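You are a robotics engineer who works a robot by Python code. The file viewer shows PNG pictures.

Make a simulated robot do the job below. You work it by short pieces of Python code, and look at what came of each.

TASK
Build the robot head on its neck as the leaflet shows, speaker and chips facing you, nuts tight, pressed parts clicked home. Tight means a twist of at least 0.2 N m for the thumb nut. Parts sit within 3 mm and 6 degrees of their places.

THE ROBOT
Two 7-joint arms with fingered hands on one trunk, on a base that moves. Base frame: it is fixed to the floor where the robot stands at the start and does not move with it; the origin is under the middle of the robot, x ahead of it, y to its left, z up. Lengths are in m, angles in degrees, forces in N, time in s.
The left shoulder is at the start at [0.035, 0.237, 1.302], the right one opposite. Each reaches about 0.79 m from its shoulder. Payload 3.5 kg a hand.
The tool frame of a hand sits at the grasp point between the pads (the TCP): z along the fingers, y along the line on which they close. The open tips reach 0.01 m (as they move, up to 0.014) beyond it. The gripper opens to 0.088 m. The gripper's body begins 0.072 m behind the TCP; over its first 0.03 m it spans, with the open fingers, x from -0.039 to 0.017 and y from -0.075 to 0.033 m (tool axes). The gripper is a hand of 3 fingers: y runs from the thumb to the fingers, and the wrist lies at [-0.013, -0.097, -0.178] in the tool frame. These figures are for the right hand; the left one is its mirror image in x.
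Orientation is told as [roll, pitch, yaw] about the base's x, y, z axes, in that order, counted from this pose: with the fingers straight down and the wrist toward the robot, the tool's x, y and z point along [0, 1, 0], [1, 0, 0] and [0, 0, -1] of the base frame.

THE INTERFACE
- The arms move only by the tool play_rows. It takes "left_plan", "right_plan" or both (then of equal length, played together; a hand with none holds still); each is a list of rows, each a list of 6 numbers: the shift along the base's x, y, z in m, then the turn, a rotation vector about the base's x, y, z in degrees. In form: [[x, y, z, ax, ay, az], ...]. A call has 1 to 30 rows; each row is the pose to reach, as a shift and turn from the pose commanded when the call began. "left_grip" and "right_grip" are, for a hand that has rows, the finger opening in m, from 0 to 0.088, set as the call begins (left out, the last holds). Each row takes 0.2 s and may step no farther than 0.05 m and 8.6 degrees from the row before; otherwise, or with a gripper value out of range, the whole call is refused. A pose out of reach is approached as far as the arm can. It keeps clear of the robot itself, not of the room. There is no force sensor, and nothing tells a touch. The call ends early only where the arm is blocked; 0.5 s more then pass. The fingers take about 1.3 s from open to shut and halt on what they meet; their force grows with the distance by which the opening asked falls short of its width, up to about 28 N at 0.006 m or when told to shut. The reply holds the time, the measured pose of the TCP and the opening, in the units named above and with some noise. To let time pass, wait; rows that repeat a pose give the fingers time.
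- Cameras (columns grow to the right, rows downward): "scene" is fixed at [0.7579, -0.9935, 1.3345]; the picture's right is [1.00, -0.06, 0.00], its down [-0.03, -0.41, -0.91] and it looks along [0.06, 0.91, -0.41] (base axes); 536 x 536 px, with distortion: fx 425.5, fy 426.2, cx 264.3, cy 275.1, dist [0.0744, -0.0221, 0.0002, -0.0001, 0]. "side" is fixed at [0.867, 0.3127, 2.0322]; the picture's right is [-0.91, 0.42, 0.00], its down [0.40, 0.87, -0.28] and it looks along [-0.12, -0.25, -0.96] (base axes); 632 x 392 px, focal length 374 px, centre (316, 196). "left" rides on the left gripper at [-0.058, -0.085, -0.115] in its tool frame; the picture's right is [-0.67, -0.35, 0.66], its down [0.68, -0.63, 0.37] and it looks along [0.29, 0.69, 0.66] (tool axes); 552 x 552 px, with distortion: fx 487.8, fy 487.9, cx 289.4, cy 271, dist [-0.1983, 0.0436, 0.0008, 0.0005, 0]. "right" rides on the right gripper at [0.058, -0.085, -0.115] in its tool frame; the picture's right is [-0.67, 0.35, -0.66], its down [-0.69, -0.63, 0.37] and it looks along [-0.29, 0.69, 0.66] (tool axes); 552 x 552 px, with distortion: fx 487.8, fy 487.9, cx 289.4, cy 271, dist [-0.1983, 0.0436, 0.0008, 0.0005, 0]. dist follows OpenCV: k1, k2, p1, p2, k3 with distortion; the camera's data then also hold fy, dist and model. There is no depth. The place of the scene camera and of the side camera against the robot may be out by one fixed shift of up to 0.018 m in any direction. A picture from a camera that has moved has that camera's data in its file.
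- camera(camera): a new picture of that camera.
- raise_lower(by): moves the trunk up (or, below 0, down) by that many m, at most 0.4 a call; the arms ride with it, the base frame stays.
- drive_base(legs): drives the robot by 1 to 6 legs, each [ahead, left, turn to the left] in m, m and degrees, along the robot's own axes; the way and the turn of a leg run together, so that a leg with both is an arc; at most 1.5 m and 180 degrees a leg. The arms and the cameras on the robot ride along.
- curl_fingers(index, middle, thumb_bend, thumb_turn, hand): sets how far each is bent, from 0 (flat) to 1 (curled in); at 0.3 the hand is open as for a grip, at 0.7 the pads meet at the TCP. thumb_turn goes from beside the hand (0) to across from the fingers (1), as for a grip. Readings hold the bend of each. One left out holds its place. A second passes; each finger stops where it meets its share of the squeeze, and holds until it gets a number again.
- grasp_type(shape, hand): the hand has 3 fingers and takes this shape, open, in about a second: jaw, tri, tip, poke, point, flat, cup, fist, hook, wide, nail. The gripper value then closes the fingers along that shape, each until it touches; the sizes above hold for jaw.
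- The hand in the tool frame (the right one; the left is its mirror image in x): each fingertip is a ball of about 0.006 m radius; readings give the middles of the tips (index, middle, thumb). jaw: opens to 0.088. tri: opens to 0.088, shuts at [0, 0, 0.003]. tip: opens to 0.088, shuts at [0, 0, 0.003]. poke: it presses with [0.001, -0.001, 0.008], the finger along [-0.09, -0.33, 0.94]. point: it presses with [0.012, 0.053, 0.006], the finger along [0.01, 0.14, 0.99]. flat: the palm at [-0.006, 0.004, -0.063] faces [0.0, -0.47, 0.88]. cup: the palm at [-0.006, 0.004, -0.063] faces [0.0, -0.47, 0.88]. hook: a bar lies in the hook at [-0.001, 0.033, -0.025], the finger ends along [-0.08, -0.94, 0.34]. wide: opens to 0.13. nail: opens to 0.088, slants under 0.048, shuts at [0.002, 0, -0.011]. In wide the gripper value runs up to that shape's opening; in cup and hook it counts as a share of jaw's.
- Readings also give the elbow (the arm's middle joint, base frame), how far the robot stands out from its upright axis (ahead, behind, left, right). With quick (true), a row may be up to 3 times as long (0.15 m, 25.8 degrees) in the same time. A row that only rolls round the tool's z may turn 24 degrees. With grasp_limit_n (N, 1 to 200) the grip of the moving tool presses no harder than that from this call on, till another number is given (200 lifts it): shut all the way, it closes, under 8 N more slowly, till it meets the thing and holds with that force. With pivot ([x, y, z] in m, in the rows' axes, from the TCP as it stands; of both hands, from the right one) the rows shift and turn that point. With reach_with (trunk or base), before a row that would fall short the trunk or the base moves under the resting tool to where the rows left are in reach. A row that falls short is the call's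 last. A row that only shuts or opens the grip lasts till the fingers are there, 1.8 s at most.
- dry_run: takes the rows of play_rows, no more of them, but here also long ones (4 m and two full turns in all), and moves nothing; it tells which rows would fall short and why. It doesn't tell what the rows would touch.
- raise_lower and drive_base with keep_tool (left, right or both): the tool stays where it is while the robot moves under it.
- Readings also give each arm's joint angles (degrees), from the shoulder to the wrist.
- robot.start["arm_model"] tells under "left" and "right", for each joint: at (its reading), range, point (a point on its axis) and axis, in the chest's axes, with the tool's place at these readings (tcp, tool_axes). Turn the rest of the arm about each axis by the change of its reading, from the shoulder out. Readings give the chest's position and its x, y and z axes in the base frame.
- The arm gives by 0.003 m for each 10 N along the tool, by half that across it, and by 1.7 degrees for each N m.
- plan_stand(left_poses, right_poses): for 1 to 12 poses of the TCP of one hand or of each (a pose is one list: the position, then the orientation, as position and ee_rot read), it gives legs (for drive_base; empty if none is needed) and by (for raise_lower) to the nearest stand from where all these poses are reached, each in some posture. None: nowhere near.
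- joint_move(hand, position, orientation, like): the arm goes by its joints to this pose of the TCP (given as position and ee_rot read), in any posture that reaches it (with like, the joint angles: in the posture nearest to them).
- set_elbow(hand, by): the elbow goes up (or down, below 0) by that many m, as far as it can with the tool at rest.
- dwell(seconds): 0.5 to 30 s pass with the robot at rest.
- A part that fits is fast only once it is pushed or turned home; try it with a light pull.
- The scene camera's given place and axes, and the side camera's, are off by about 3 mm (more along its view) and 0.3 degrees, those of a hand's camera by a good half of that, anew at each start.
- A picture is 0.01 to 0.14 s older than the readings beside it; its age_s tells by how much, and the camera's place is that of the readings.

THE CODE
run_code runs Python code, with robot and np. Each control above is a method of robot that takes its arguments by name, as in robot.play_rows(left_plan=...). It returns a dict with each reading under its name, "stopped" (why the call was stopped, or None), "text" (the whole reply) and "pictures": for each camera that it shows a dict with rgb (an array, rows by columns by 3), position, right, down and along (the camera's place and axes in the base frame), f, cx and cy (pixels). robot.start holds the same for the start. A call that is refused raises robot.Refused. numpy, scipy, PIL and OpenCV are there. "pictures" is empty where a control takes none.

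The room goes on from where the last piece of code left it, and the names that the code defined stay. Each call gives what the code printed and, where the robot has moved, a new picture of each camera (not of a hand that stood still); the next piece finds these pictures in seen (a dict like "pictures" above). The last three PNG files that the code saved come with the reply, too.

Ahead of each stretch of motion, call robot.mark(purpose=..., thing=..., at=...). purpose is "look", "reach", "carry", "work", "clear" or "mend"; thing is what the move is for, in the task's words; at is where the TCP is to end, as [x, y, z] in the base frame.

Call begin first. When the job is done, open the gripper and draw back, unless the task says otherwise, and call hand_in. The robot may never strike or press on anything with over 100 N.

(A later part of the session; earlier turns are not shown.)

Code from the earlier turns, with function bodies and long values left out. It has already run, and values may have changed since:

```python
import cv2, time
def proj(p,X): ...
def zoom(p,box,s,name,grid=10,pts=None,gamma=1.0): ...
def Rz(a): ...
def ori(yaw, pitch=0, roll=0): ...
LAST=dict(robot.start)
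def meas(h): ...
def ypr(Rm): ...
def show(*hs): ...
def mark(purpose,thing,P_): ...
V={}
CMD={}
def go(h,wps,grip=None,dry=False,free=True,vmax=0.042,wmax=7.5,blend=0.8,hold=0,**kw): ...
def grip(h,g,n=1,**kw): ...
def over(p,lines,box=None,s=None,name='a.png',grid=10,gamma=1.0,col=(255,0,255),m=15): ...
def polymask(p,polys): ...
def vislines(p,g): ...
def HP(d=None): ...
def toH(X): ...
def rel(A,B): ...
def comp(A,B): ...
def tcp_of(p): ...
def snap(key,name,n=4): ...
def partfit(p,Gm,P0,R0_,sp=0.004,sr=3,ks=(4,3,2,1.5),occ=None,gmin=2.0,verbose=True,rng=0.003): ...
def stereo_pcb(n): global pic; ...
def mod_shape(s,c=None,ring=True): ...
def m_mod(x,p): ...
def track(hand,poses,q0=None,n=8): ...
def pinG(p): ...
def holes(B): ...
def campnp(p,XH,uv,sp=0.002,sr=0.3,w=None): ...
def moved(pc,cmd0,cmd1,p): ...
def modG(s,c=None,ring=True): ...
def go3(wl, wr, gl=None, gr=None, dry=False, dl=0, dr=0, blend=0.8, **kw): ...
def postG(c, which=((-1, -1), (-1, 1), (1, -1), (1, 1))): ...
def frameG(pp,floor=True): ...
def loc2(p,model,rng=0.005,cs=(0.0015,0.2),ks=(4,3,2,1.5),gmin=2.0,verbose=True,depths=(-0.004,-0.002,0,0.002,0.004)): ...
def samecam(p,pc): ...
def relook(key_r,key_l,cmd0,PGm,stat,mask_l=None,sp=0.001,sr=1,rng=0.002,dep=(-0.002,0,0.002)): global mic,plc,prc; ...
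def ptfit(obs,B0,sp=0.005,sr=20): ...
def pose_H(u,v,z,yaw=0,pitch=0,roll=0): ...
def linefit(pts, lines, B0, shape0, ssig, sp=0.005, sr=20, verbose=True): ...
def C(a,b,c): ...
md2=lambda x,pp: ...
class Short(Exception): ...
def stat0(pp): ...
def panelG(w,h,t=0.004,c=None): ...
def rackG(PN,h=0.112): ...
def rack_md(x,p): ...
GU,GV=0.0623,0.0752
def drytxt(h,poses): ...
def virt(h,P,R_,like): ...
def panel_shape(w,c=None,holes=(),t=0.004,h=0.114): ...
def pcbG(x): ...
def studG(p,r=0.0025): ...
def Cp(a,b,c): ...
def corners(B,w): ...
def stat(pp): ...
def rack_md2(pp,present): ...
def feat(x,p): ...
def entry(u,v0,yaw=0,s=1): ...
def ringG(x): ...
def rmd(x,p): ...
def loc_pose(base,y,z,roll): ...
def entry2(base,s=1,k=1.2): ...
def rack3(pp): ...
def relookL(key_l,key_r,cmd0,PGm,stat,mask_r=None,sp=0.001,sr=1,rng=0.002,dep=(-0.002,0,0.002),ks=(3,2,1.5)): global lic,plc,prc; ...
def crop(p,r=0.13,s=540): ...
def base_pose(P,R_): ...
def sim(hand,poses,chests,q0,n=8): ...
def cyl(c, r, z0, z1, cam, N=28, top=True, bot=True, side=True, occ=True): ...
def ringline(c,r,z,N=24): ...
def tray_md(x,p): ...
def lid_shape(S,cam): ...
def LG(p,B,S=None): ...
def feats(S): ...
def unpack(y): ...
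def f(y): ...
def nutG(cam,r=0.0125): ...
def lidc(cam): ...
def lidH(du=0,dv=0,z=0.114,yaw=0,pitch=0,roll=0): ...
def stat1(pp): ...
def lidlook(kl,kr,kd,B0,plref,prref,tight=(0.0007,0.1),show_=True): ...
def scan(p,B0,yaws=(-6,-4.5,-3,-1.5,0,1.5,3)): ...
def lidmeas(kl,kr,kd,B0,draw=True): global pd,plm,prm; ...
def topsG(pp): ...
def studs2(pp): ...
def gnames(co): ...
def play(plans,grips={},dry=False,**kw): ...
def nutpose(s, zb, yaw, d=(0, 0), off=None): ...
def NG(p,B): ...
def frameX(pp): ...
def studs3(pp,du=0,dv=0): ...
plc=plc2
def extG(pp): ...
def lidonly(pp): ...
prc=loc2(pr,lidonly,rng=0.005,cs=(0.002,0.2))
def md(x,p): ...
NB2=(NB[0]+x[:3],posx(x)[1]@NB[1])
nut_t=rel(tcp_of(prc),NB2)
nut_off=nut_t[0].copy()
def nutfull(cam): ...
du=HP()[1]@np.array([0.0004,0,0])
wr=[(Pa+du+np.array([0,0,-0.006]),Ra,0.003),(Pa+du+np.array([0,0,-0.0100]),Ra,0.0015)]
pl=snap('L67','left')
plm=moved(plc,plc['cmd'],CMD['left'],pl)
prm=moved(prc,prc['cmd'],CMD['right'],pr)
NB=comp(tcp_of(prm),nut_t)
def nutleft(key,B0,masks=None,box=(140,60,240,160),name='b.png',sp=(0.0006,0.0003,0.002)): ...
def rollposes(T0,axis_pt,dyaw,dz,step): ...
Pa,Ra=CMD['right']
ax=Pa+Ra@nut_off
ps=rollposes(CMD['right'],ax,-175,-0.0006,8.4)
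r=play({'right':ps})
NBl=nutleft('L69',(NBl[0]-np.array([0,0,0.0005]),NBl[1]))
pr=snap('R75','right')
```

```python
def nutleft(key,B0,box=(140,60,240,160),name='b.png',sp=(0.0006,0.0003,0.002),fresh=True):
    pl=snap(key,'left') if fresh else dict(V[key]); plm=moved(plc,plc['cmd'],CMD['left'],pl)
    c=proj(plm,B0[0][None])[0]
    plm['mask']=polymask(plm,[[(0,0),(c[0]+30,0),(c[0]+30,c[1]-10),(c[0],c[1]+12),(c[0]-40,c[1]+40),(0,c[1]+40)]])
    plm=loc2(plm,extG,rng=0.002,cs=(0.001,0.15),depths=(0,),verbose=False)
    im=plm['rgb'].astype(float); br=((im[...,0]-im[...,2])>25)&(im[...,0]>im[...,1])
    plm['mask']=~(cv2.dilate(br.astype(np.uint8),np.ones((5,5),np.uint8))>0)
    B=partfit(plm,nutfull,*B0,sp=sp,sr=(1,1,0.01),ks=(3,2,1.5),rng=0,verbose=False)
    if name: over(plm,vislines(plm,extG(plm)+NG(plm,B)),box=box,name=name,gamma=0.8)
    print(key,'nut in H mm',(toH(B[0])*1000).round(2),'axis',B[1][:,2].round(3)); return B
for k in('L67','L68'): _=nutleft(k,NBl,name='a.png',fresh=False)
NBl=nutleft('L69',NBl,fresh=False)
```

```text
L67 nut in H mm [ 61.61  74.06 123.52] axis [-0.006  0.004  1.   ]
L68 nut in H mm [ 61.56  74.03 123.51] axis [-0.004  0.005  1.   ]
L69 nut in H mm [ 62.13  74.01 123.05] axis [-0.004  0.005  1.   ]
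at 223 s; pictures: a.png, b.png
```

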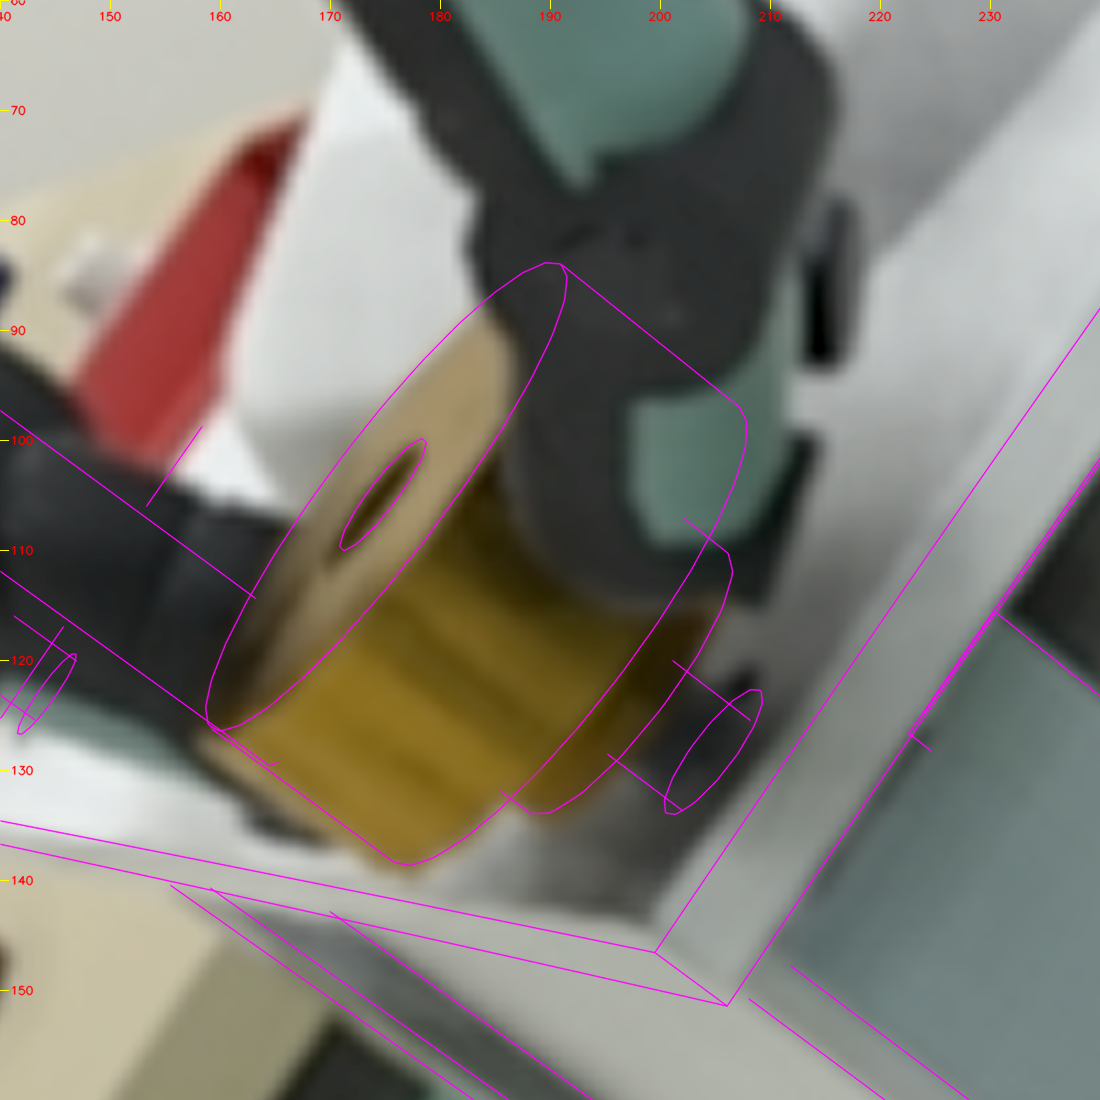

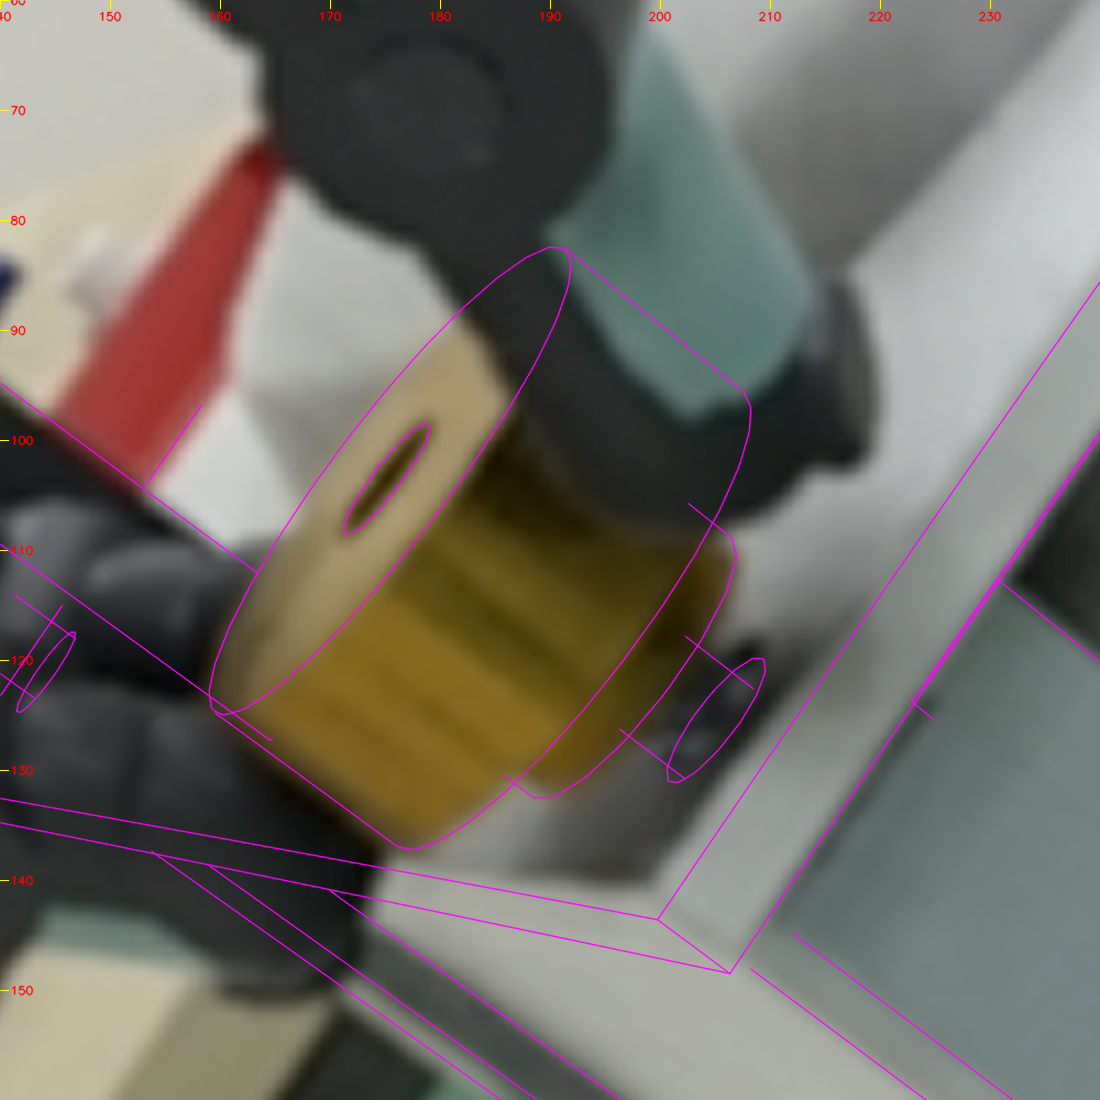

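```python
def nutright(key,zb,name=None):
    # nut in the tool frame, its underside at tool z=zb (prior)
    p=snap(key,'right'); T_=tcp_of(p); B0=(T_[0]+T_[1]@np.array([-0.0005,0.0007,zb]),np.eye(3))
    B=partfit(p,nutfull,*B0,sp=(0.002,0.002,0.0004),sr=0.01,rng=0.003,verbose=False)
    if name: over(p,vislines(p,NG(p,B)),box=(180,270,350,450),name=name,gamma=0.7)
    o=rel(T_,B)[0]; print(key,'nut in tool mm',(o*1000).round(2)); return o
r=grip('right',0.030,n=1)
zb=0.0134-0.0012-0.0002
o1=nutright('R76',zb,'a.png'); C1=CMD['right']
ax=C1[0]+C1[1]@np.array([o1[0],o1[1],0])
# back: roll about the tool axis, first re-centred on the nut
ps=rollposes(C1,C1[0],175,0,22)
r=play({'right':ps},dry=True); assert 'every row' in r['text']
sh=(ax-C1[0]); print(sh*1000)
try:
    ps2=[(P_+sh*(i+1)/len(ps),R_) for i,(P_,R_) in enumerate(ps)]
    r=play({'right':ps2}); print('shift accepted')
except robot.Refused as e:
    print('refused',e)
show('right')
o2=nutright('R77',zb,'b.png')
NBl=nutleft('L70',NBl,name='c.png')
```

```text
right open 0.0312 at [ 0.7167 -0.1141  0.9732] ypr [-50.    0.3   0.2] tips [[0.0071, 0.0212, 0.0029], [-0.0069, 0.0207, 0.0025], [0.0002, -0.022, 0.0019]] t 224.3
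R76 nut in tool mm [ 1.67  1.32 12.23]
every row is in reach
right fingertips at the last pose, as now bent (base frame): [[0.7, 0.102, 0.969], [0.708, 0.113, 0.969], [0.738, 0.081, 0.97]]
[2.1323 0.0646 0.    ]
shift accepted
right [ 0.7196 -0.1146  0.973 ] ypr [124.9  -0.4   0. ] open 0.0314 q [86.9, 12.4, -52.2, 43.8, 138.0, -107.9, -43.9] elb [ 0.559 -0.37   1.133]
t 226.5 base [ 0.1955 -0.1846] 0.6 chest [ 0.2053 -0.185   1.1694]
R77 nut in tool mm [ 2.58  0.93 12.4 ]
L70 nut in H mm [ 62.35  74.01 123.06] axis [-0.017  0.007  1.   ]
at 226 s; pictures: scene, right, side, a.png, b.png, c.png
```

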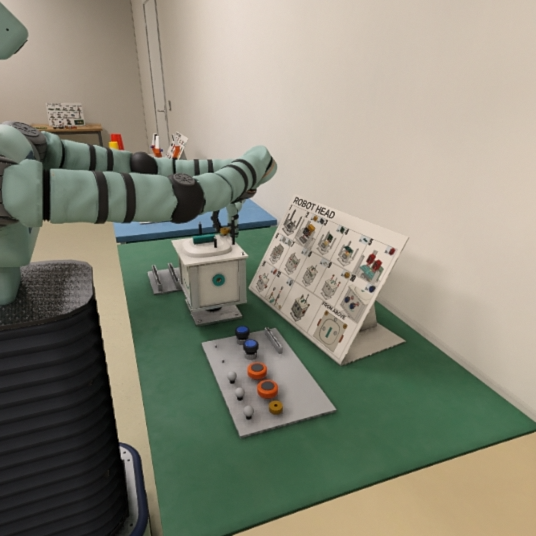

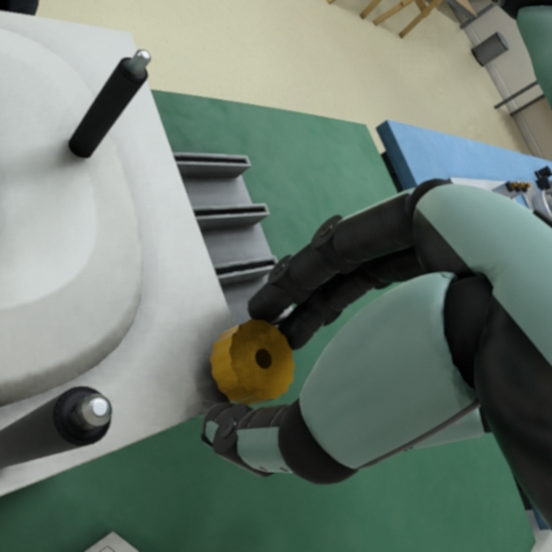

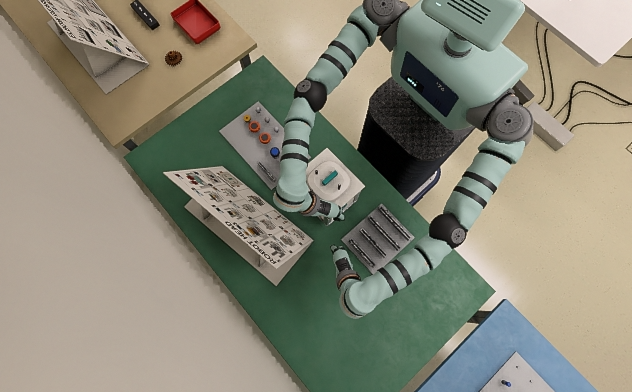

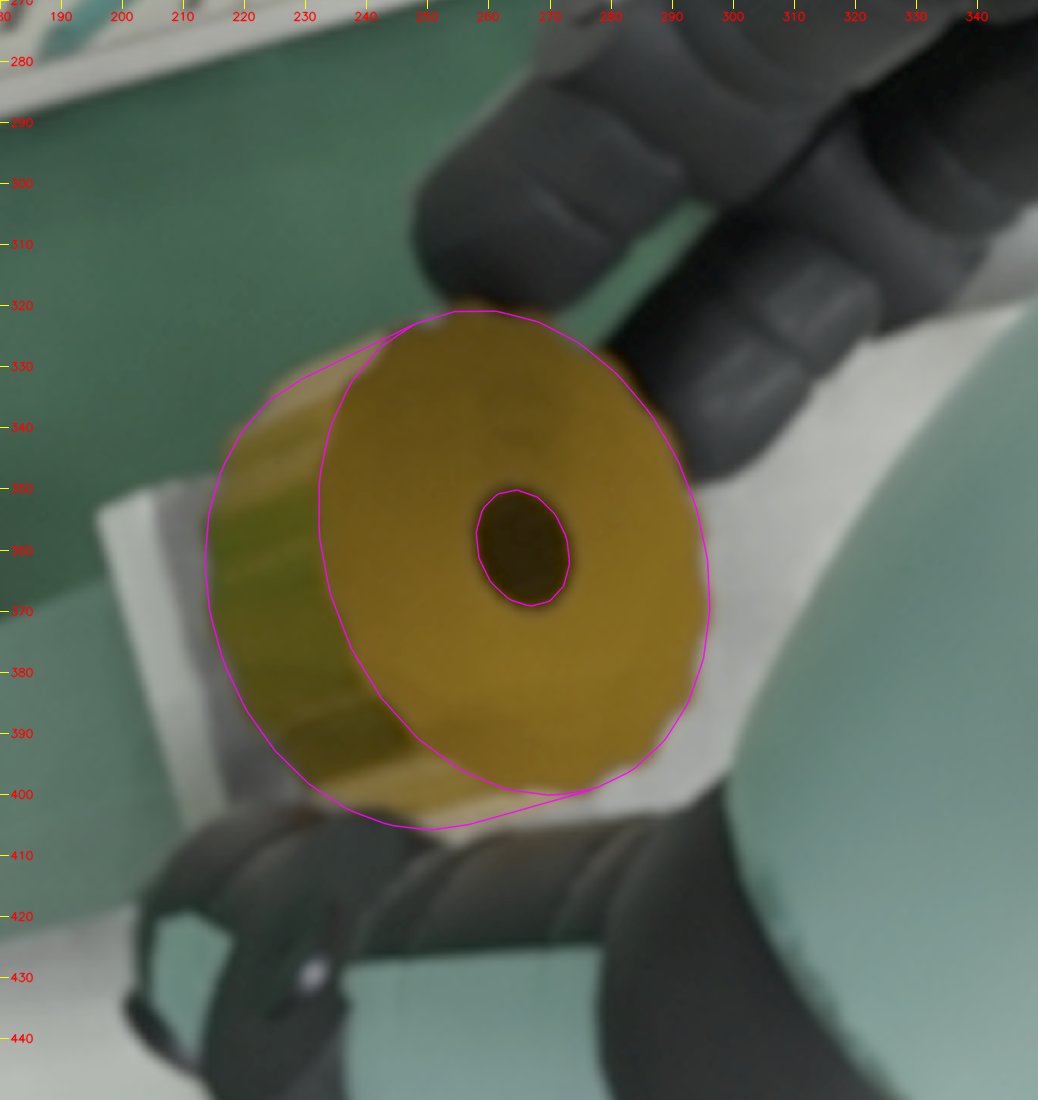

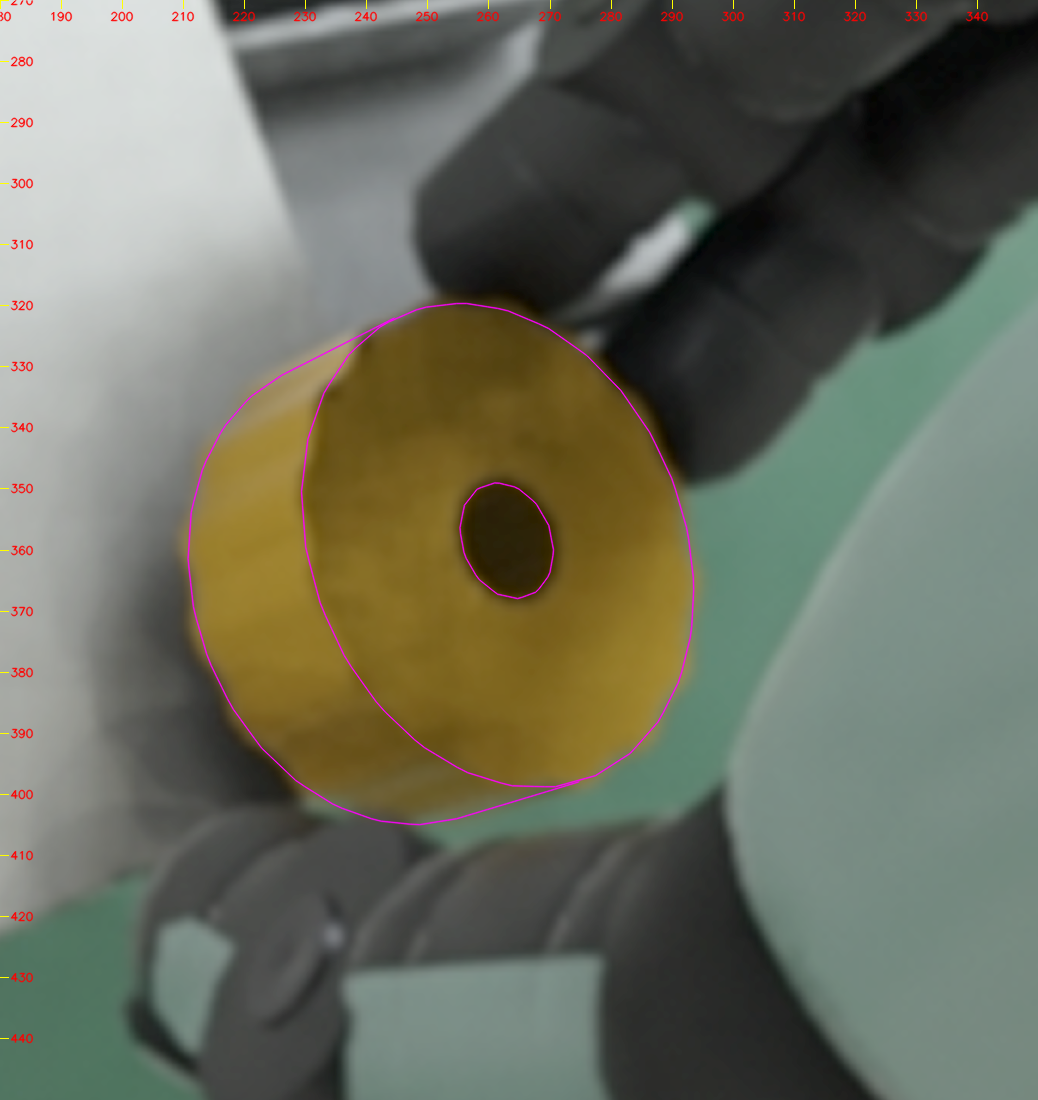

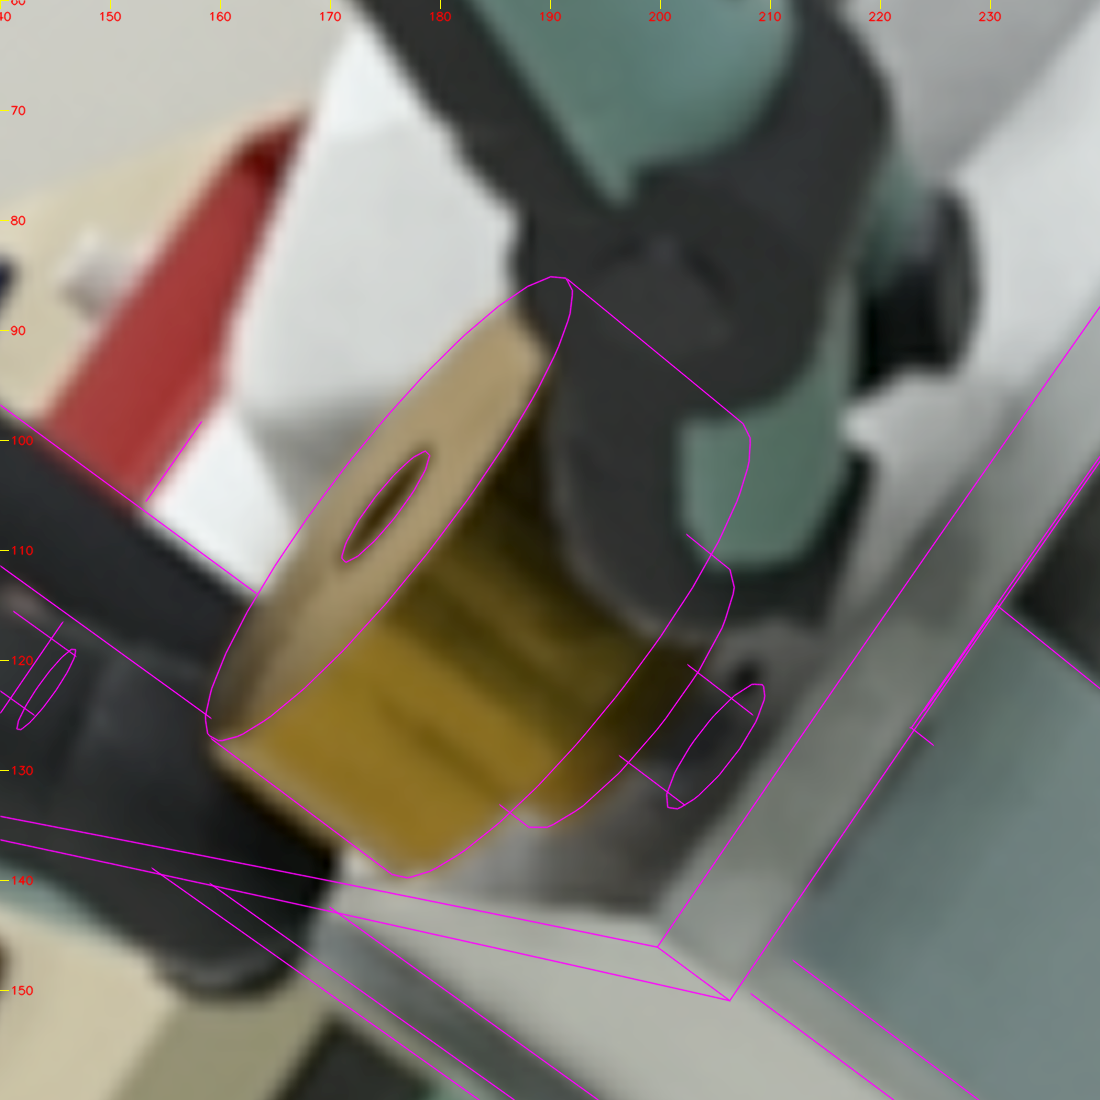

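```python
C2=CMD['right']
tgt=np.array([0,0.0007,0])
Pe1=C1[0]+C1[1]@(np.r_[o1[:2],0]-tgt); Pe2=C2[0]+C2[1]@(np.r_[o2[:2],0]-tgt)
def axis_from(Pe1,R1_,Pe2,R2_):
    M=np.zeros((4,4)); M[:2,:2]=np.eye(2); M[2:,:2]=np.eye(2); M[:2,2:]=-R1_[:2,:2]; M[2:,2:]=-R2_[:2,:2]
    s_=np.linalg.solve(M,np.r_[Pe1[:2],Pe2[:2]]); return s_[:2],s_[2:]
A_,e_=axis_from(Pe1,C1[1],Pe2,C2[1]); print(A_,e_*1000)
NS=dict(A=A_,e=e_,z=C2[0][2],hi=125,lo=-50)
def npose(yaw,z=None):
    Rm=ori(yaw); return (np.r_[NS['A']-Rm[:2,:2]@NS['e'],NS['z'] if z is None else z],Rm)
def stroke(force,dz=0.00045,step=22,y1=None):
    y0=NS['hi']; y1=NS['lo'] if y1 is None else y1; n=int(np.ceil((y0-y1)/step))
    first=npose(y0)
    ps=[CMD['right']] if np.linalg.norm(first[0]-CMD['right'][0])<2e-4 else [first]
    if ps[0] is first: play({'right':[first]})
    ps=[first]+[npose(y0+(y1-y0)*i/n,NS['z']-dz*i/n) for i in range(1,n+1)]
    play({'right':ps},{'right':0.0},grasp_limit_n=force); NS['z']-=dz; NS['cur']=y1
    print('stroke: open',LAST['right_opening'],'yaw',ypr(meas('right')[1]).round(1),(np.array(LAST['right_fingertips'])*1000).round(1).tolist(),'t',LAST['time'])
def back(step=22):
    y0=NS['cur']; y1=NS['hi']; n=int(np.ceil((y1-y0)/step))
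    ps=[CMD['right']]+[npose(y0+(y1-y0)*i/n) for i in range(1,n+1)]
    play({'right':ps},{'right':0.030}); NS['cur']=y1
stroke(10,step=17.6)
NBl=nutleft('L71',(NBl[0]-np.array([0,0,0.0005]),NBl[1]),name='c.png')
o=nutright('R78',0.0123,'a.png')
```

```text
[ 0.7196 -0.1123] [-1.2676  0.1798]
stroke: open 0.0188 yaw [-50.1  -0.1  -0.1] [[7.8, 13.3, 2.5], [-8.3, 13.7, 3.3], [-0.2, -16.0, 0.8]] t 230.3
L71 nut in H mm [ 62.31  74.02 122.65] axis [-0.005  0.007  1.   ]
R78 nut in tool mm [ 0.16  0.85 12.29]
at 230 s; pictures: scene, right, side, c.png, a.png
```

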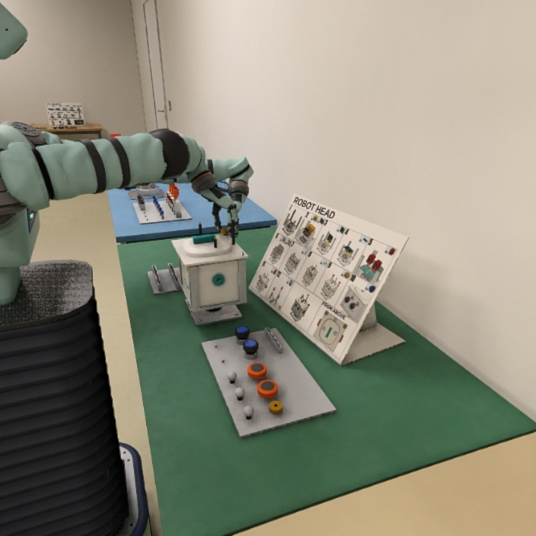

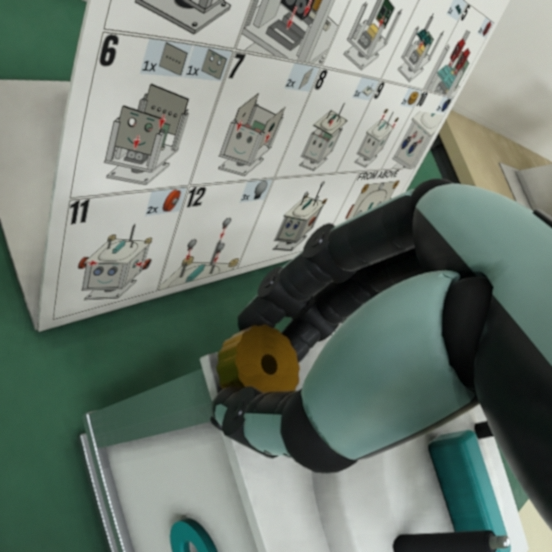

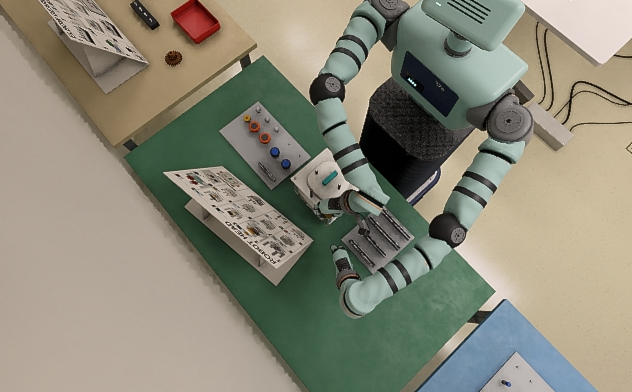

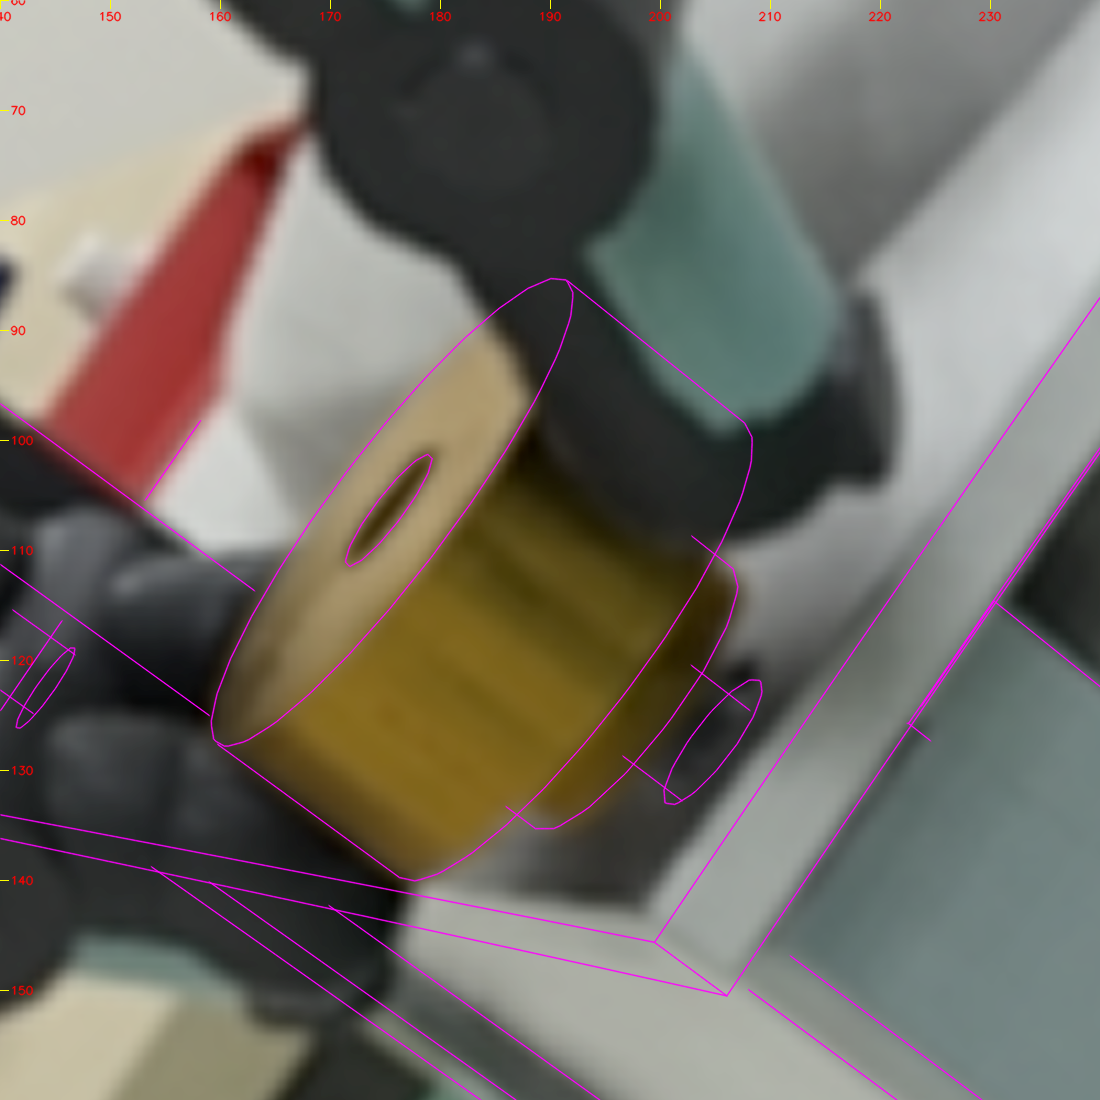

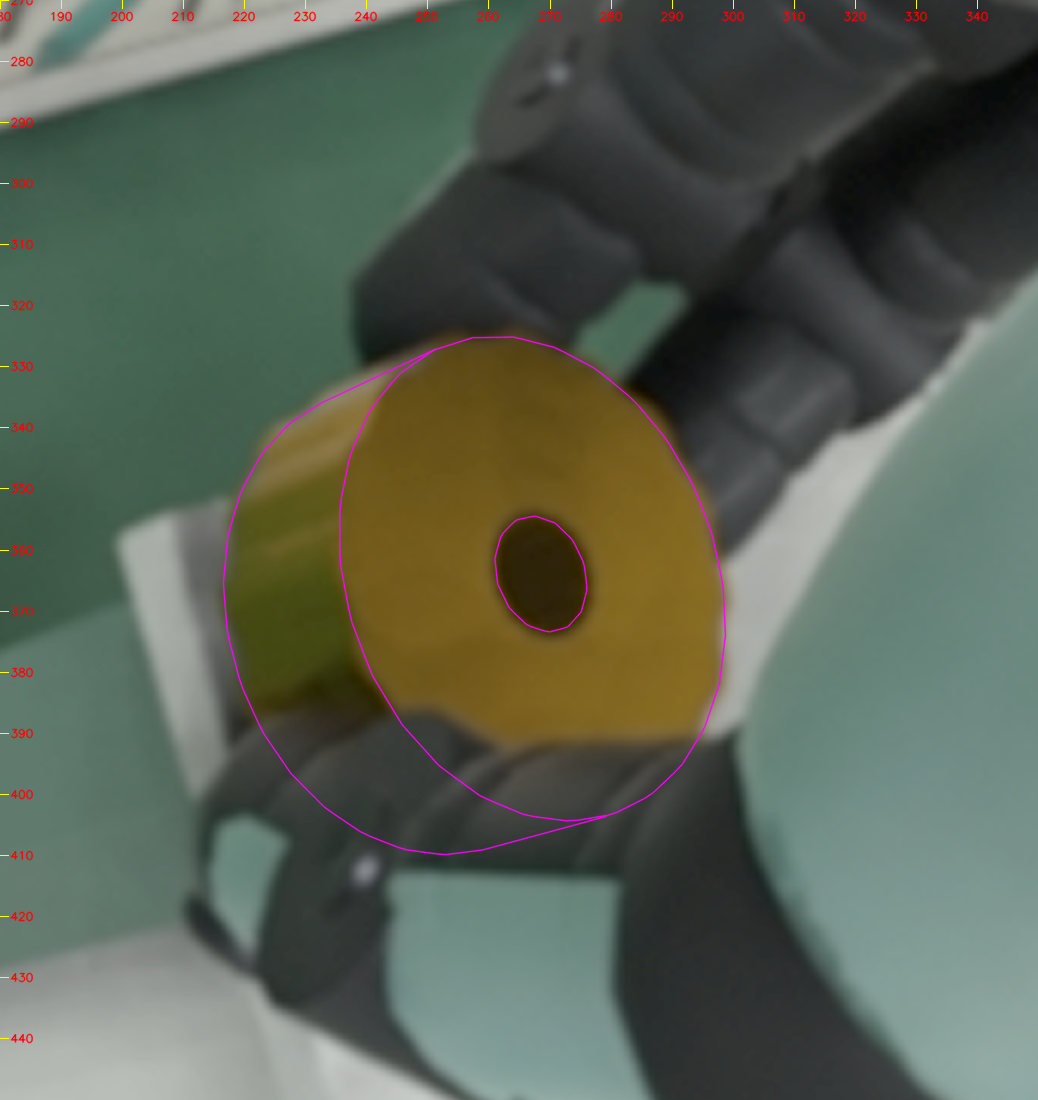

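```python
NS.update(hi=132,lo=-52)
kcount=[71]
def cycle(force=10,dz=0.00041,box=(140,60,240,160),zb=0.0123):
    global NBl
    back(step=23.2); stroke(force,dz=dz,step=23.2)
    kcount[0]+=1; z0=toH(NBl[0])[2]
    NBl=nutleft('Ln%d'%kcount[0],(NBl[0]-np.array([0,0,0.0004]),NBl[1]),name='c.png',box=box)
    o=nutright('Rn%d'%kcount[0],zb,'a.png')
    return z0-toH(NBl[0])[2],o
r=play({'right':[npose(y) for y in (-30,0,30,60,90,120,132,100,60,20,-20,-52)]},dry=True); assert 'every row' in r['text']
for i in range(5):
    d,o=cycle()
    if d<0.00015 or np.hypot(o[0],o[1]-0.0007)>0.002: print('stop'); break
```

```text
right hand would fall short: row 7, 8 (row 7: the arm would meet the robot's body; short by 0.0 m and 161.0 degrees; another posture of the arm reaches the last pose; with reach_with the robot looks for a place from which the rows are in reach)
right fingertips at the last pose, as now bent (base frame): [[0.737, 0.095, 0.969], [0.729, 0.081, 0.969], [0.709, 0.105, 0.97]]
Traceback (most recent call last):
  File "code189", line 10, in <module>
    r=play({'right':[npose(y) for y in (-30,0,30,60,90,120,132,100,60,20,-20,-52)]},dry=True); assert 'every row' in r['text']
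                                                                                                      ^^^^^^^^^^^^^^^^^^^^^^^^
AssertionError
at 230 s; pictures: scene, side
```

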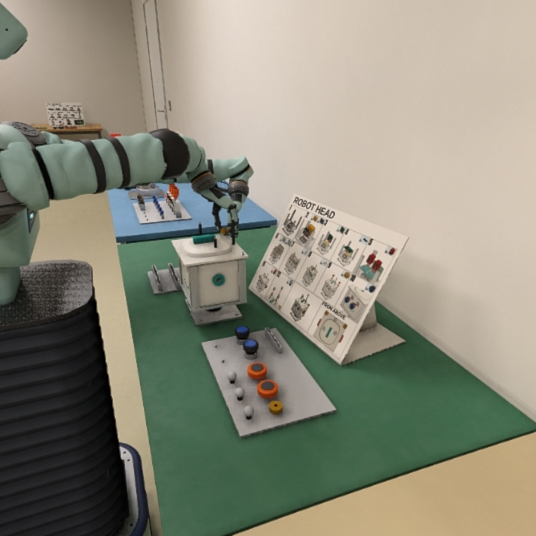

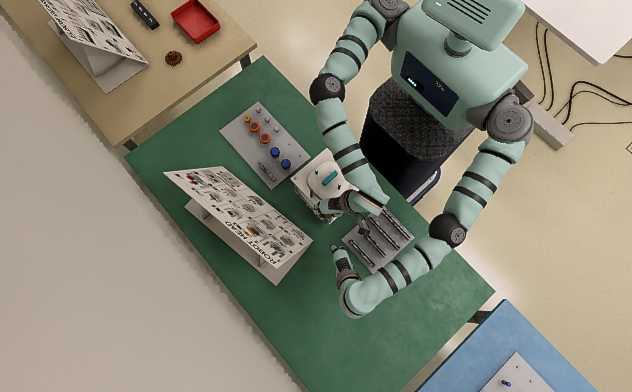

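```python
NS.update(hi=127,lo=-51)
r=play({'right':[npose(y) for y in (-30,0,30,60,90,120,127,100,60,20,-20,-51)]},dry=True); assert 'every row' in r['text']
for i in range(5):
    d,o=cycle(dz=0.0004)
    if d<0.00015 or np.hypot(o[0],o[1]-0.0007)>0.002: print('stop'); break
```

```text
every row is in reach
right fingertips at the last pose, as now bent (base frame): [[0.737, 0.095, 0.969], [0.729, 0.081, 0.969], [0.709, 0.105, 0.97]]
stroke: open 0.0177 yaw [-51.2   0.2  -0.1] [[7.0, 14.3, 3.1], [-8.1, 14.6, 3.1], [-0.4, -15.8, 1.7]] t 236.3
Ln72 nut in H mm [ 62.52  74.   122.06] axis [-0.012  0.006  1.   ]
Rn72 nut in tool mm [ 0.28  0.79 12.45]
stroke: open 0.018 yaw [-51.3  -0.2  -0.1] [[6.5, 13.0, 4.6], [-6.5, 15.1, 3.1], [0.4, -15.4, 1.9]] t 242.6
Ln73 nut in H mm [ 62.16  74.05 121.57] axis [-0.009  0.006  1.   ]
Rn73 nut in tool mm [-0.39  0.01 12.3 ]
stroke: open 0.017 yaw [-51.6   0.   -0.1] [[8.2, 11.7, 2.2], [-7.4, 14.0, 2.7], [-0.1, -15.3, 1.9]] t 248.7
Ln74 nut in H mm [ 61.91  74.09 121.11] axis [-0.005  0.008  1.   ]
Rn74 nut in tool mm [-1.14  0.02 12.4 ]
stroke: open 0.0187 yaw [-51.4   0.2   0.3] [[6.6, 14.4, 4.2], [-7.7, 14.3, 2.0], [-0.7, -16.6, 2.0]] t 254.9
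Ln75 nut in H mm [ 62.38  74.02 120.59] axis [-0.009  0.008  1.   ]
Rn75 nut in tool mm [-0.13  0.81 12.45]
stroke: open 0.0178 yaw [-51.3   0.1   0.1] [[7.1, 13.4, 2.6], [-7.3, 15.0, 3.0], [-0.5, -15.7, 3.1]] t 261.3
Ln76 nut in H mm [ 62.4   73.97 120.13] axis [-0.01   0.006  1.   ]
Rn76 nut in tool mm [ 0.37  0.77 12.2 ]
at 261 s; pictures: scene, side, c.png, a.png
```

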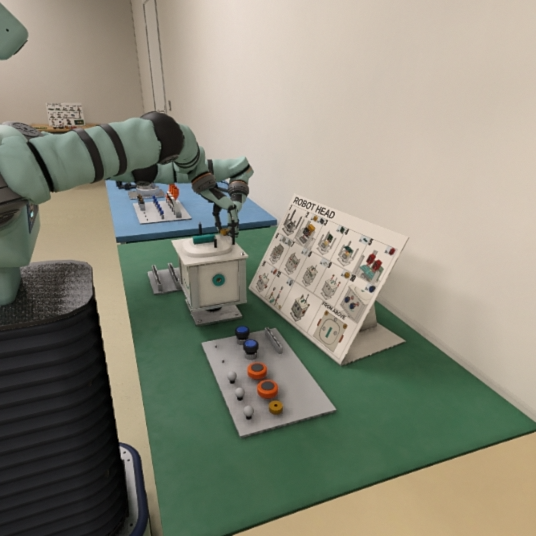

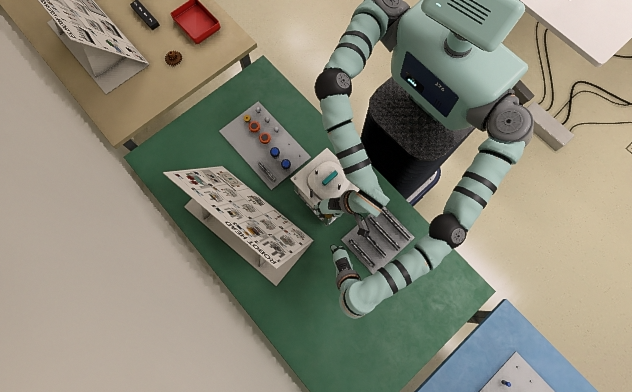

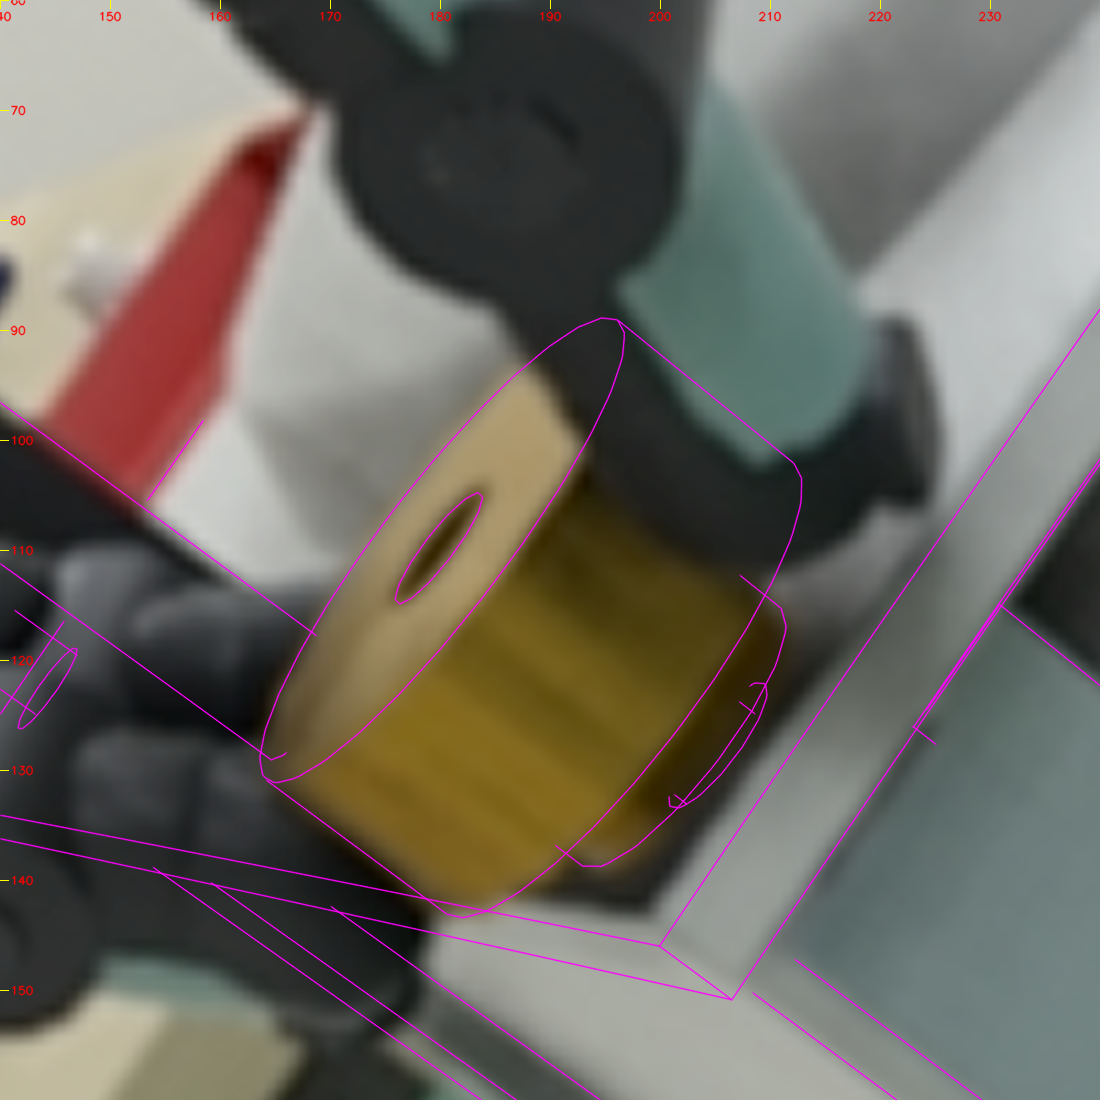

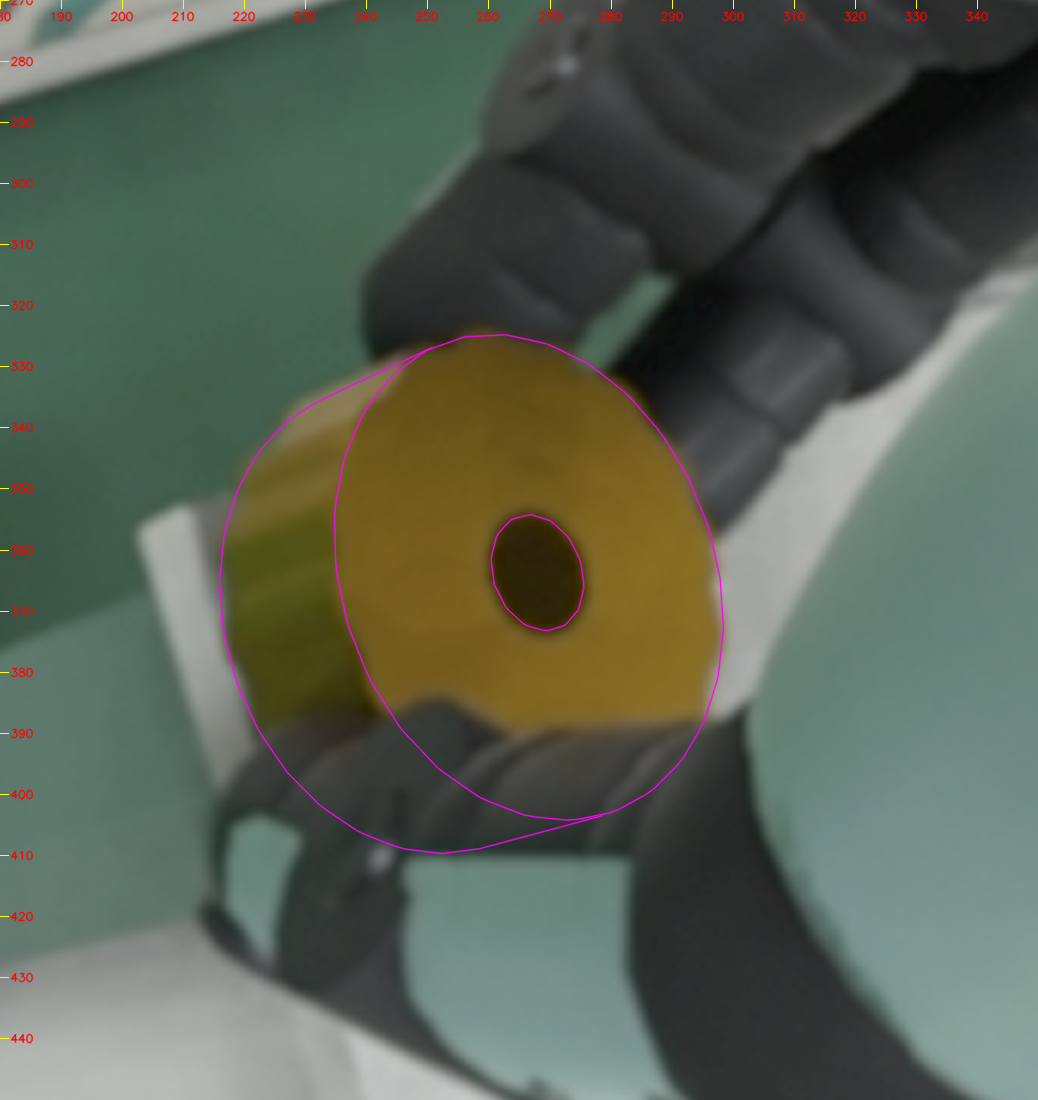

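```python
for i in range(4):
    d,o=cycle(dz=0.00045)
    print('descent',round(d*1000,2),'q',LAST['right_joint angles'])
    if d<0.0003 or np.hypot(o[0],o[1]-0.0007)>0.002: print('stop'); break
```

```text
stroke: open 0.0186 yaw [-51.    0.3   0.1] [[7.8, 14.1, 3.0], [-8.8, 15.2, 2.6], [-1.3, -15.4, 1.7]] t 267.1
Ln77 nut in H mm [ 62.37  73.97 119.69] axis [-0.014  0.007  1.   ]
Rn77 nut in tool mm [ 0.02  0.89 12.  ]
descent 0.45 q [113.1, 6.5, -100.1, 63.2, 122.6, -112.4, 166.2]
stroke: open 0.0181 yaw [-51.1  -0.1   0. ] [[8.3, 13.4, 3.0], [-6.4, 15.3, 3.0], [-3.0, -16.3, 1.6]] t 273.0
Ln78 nut in H mm [ 62.2   74.01 119.42] axis [-0.009  0.009  1.   ]
Rn78 nut in tool mm [ 0.04  0.69 12.05]
descent 0.26 q [113.3, 6.7, -100.3, 63.6, 122.8, -112.5, 166.4]
stop
at 273 s; pictures: scene, side, c.png, a.png
```

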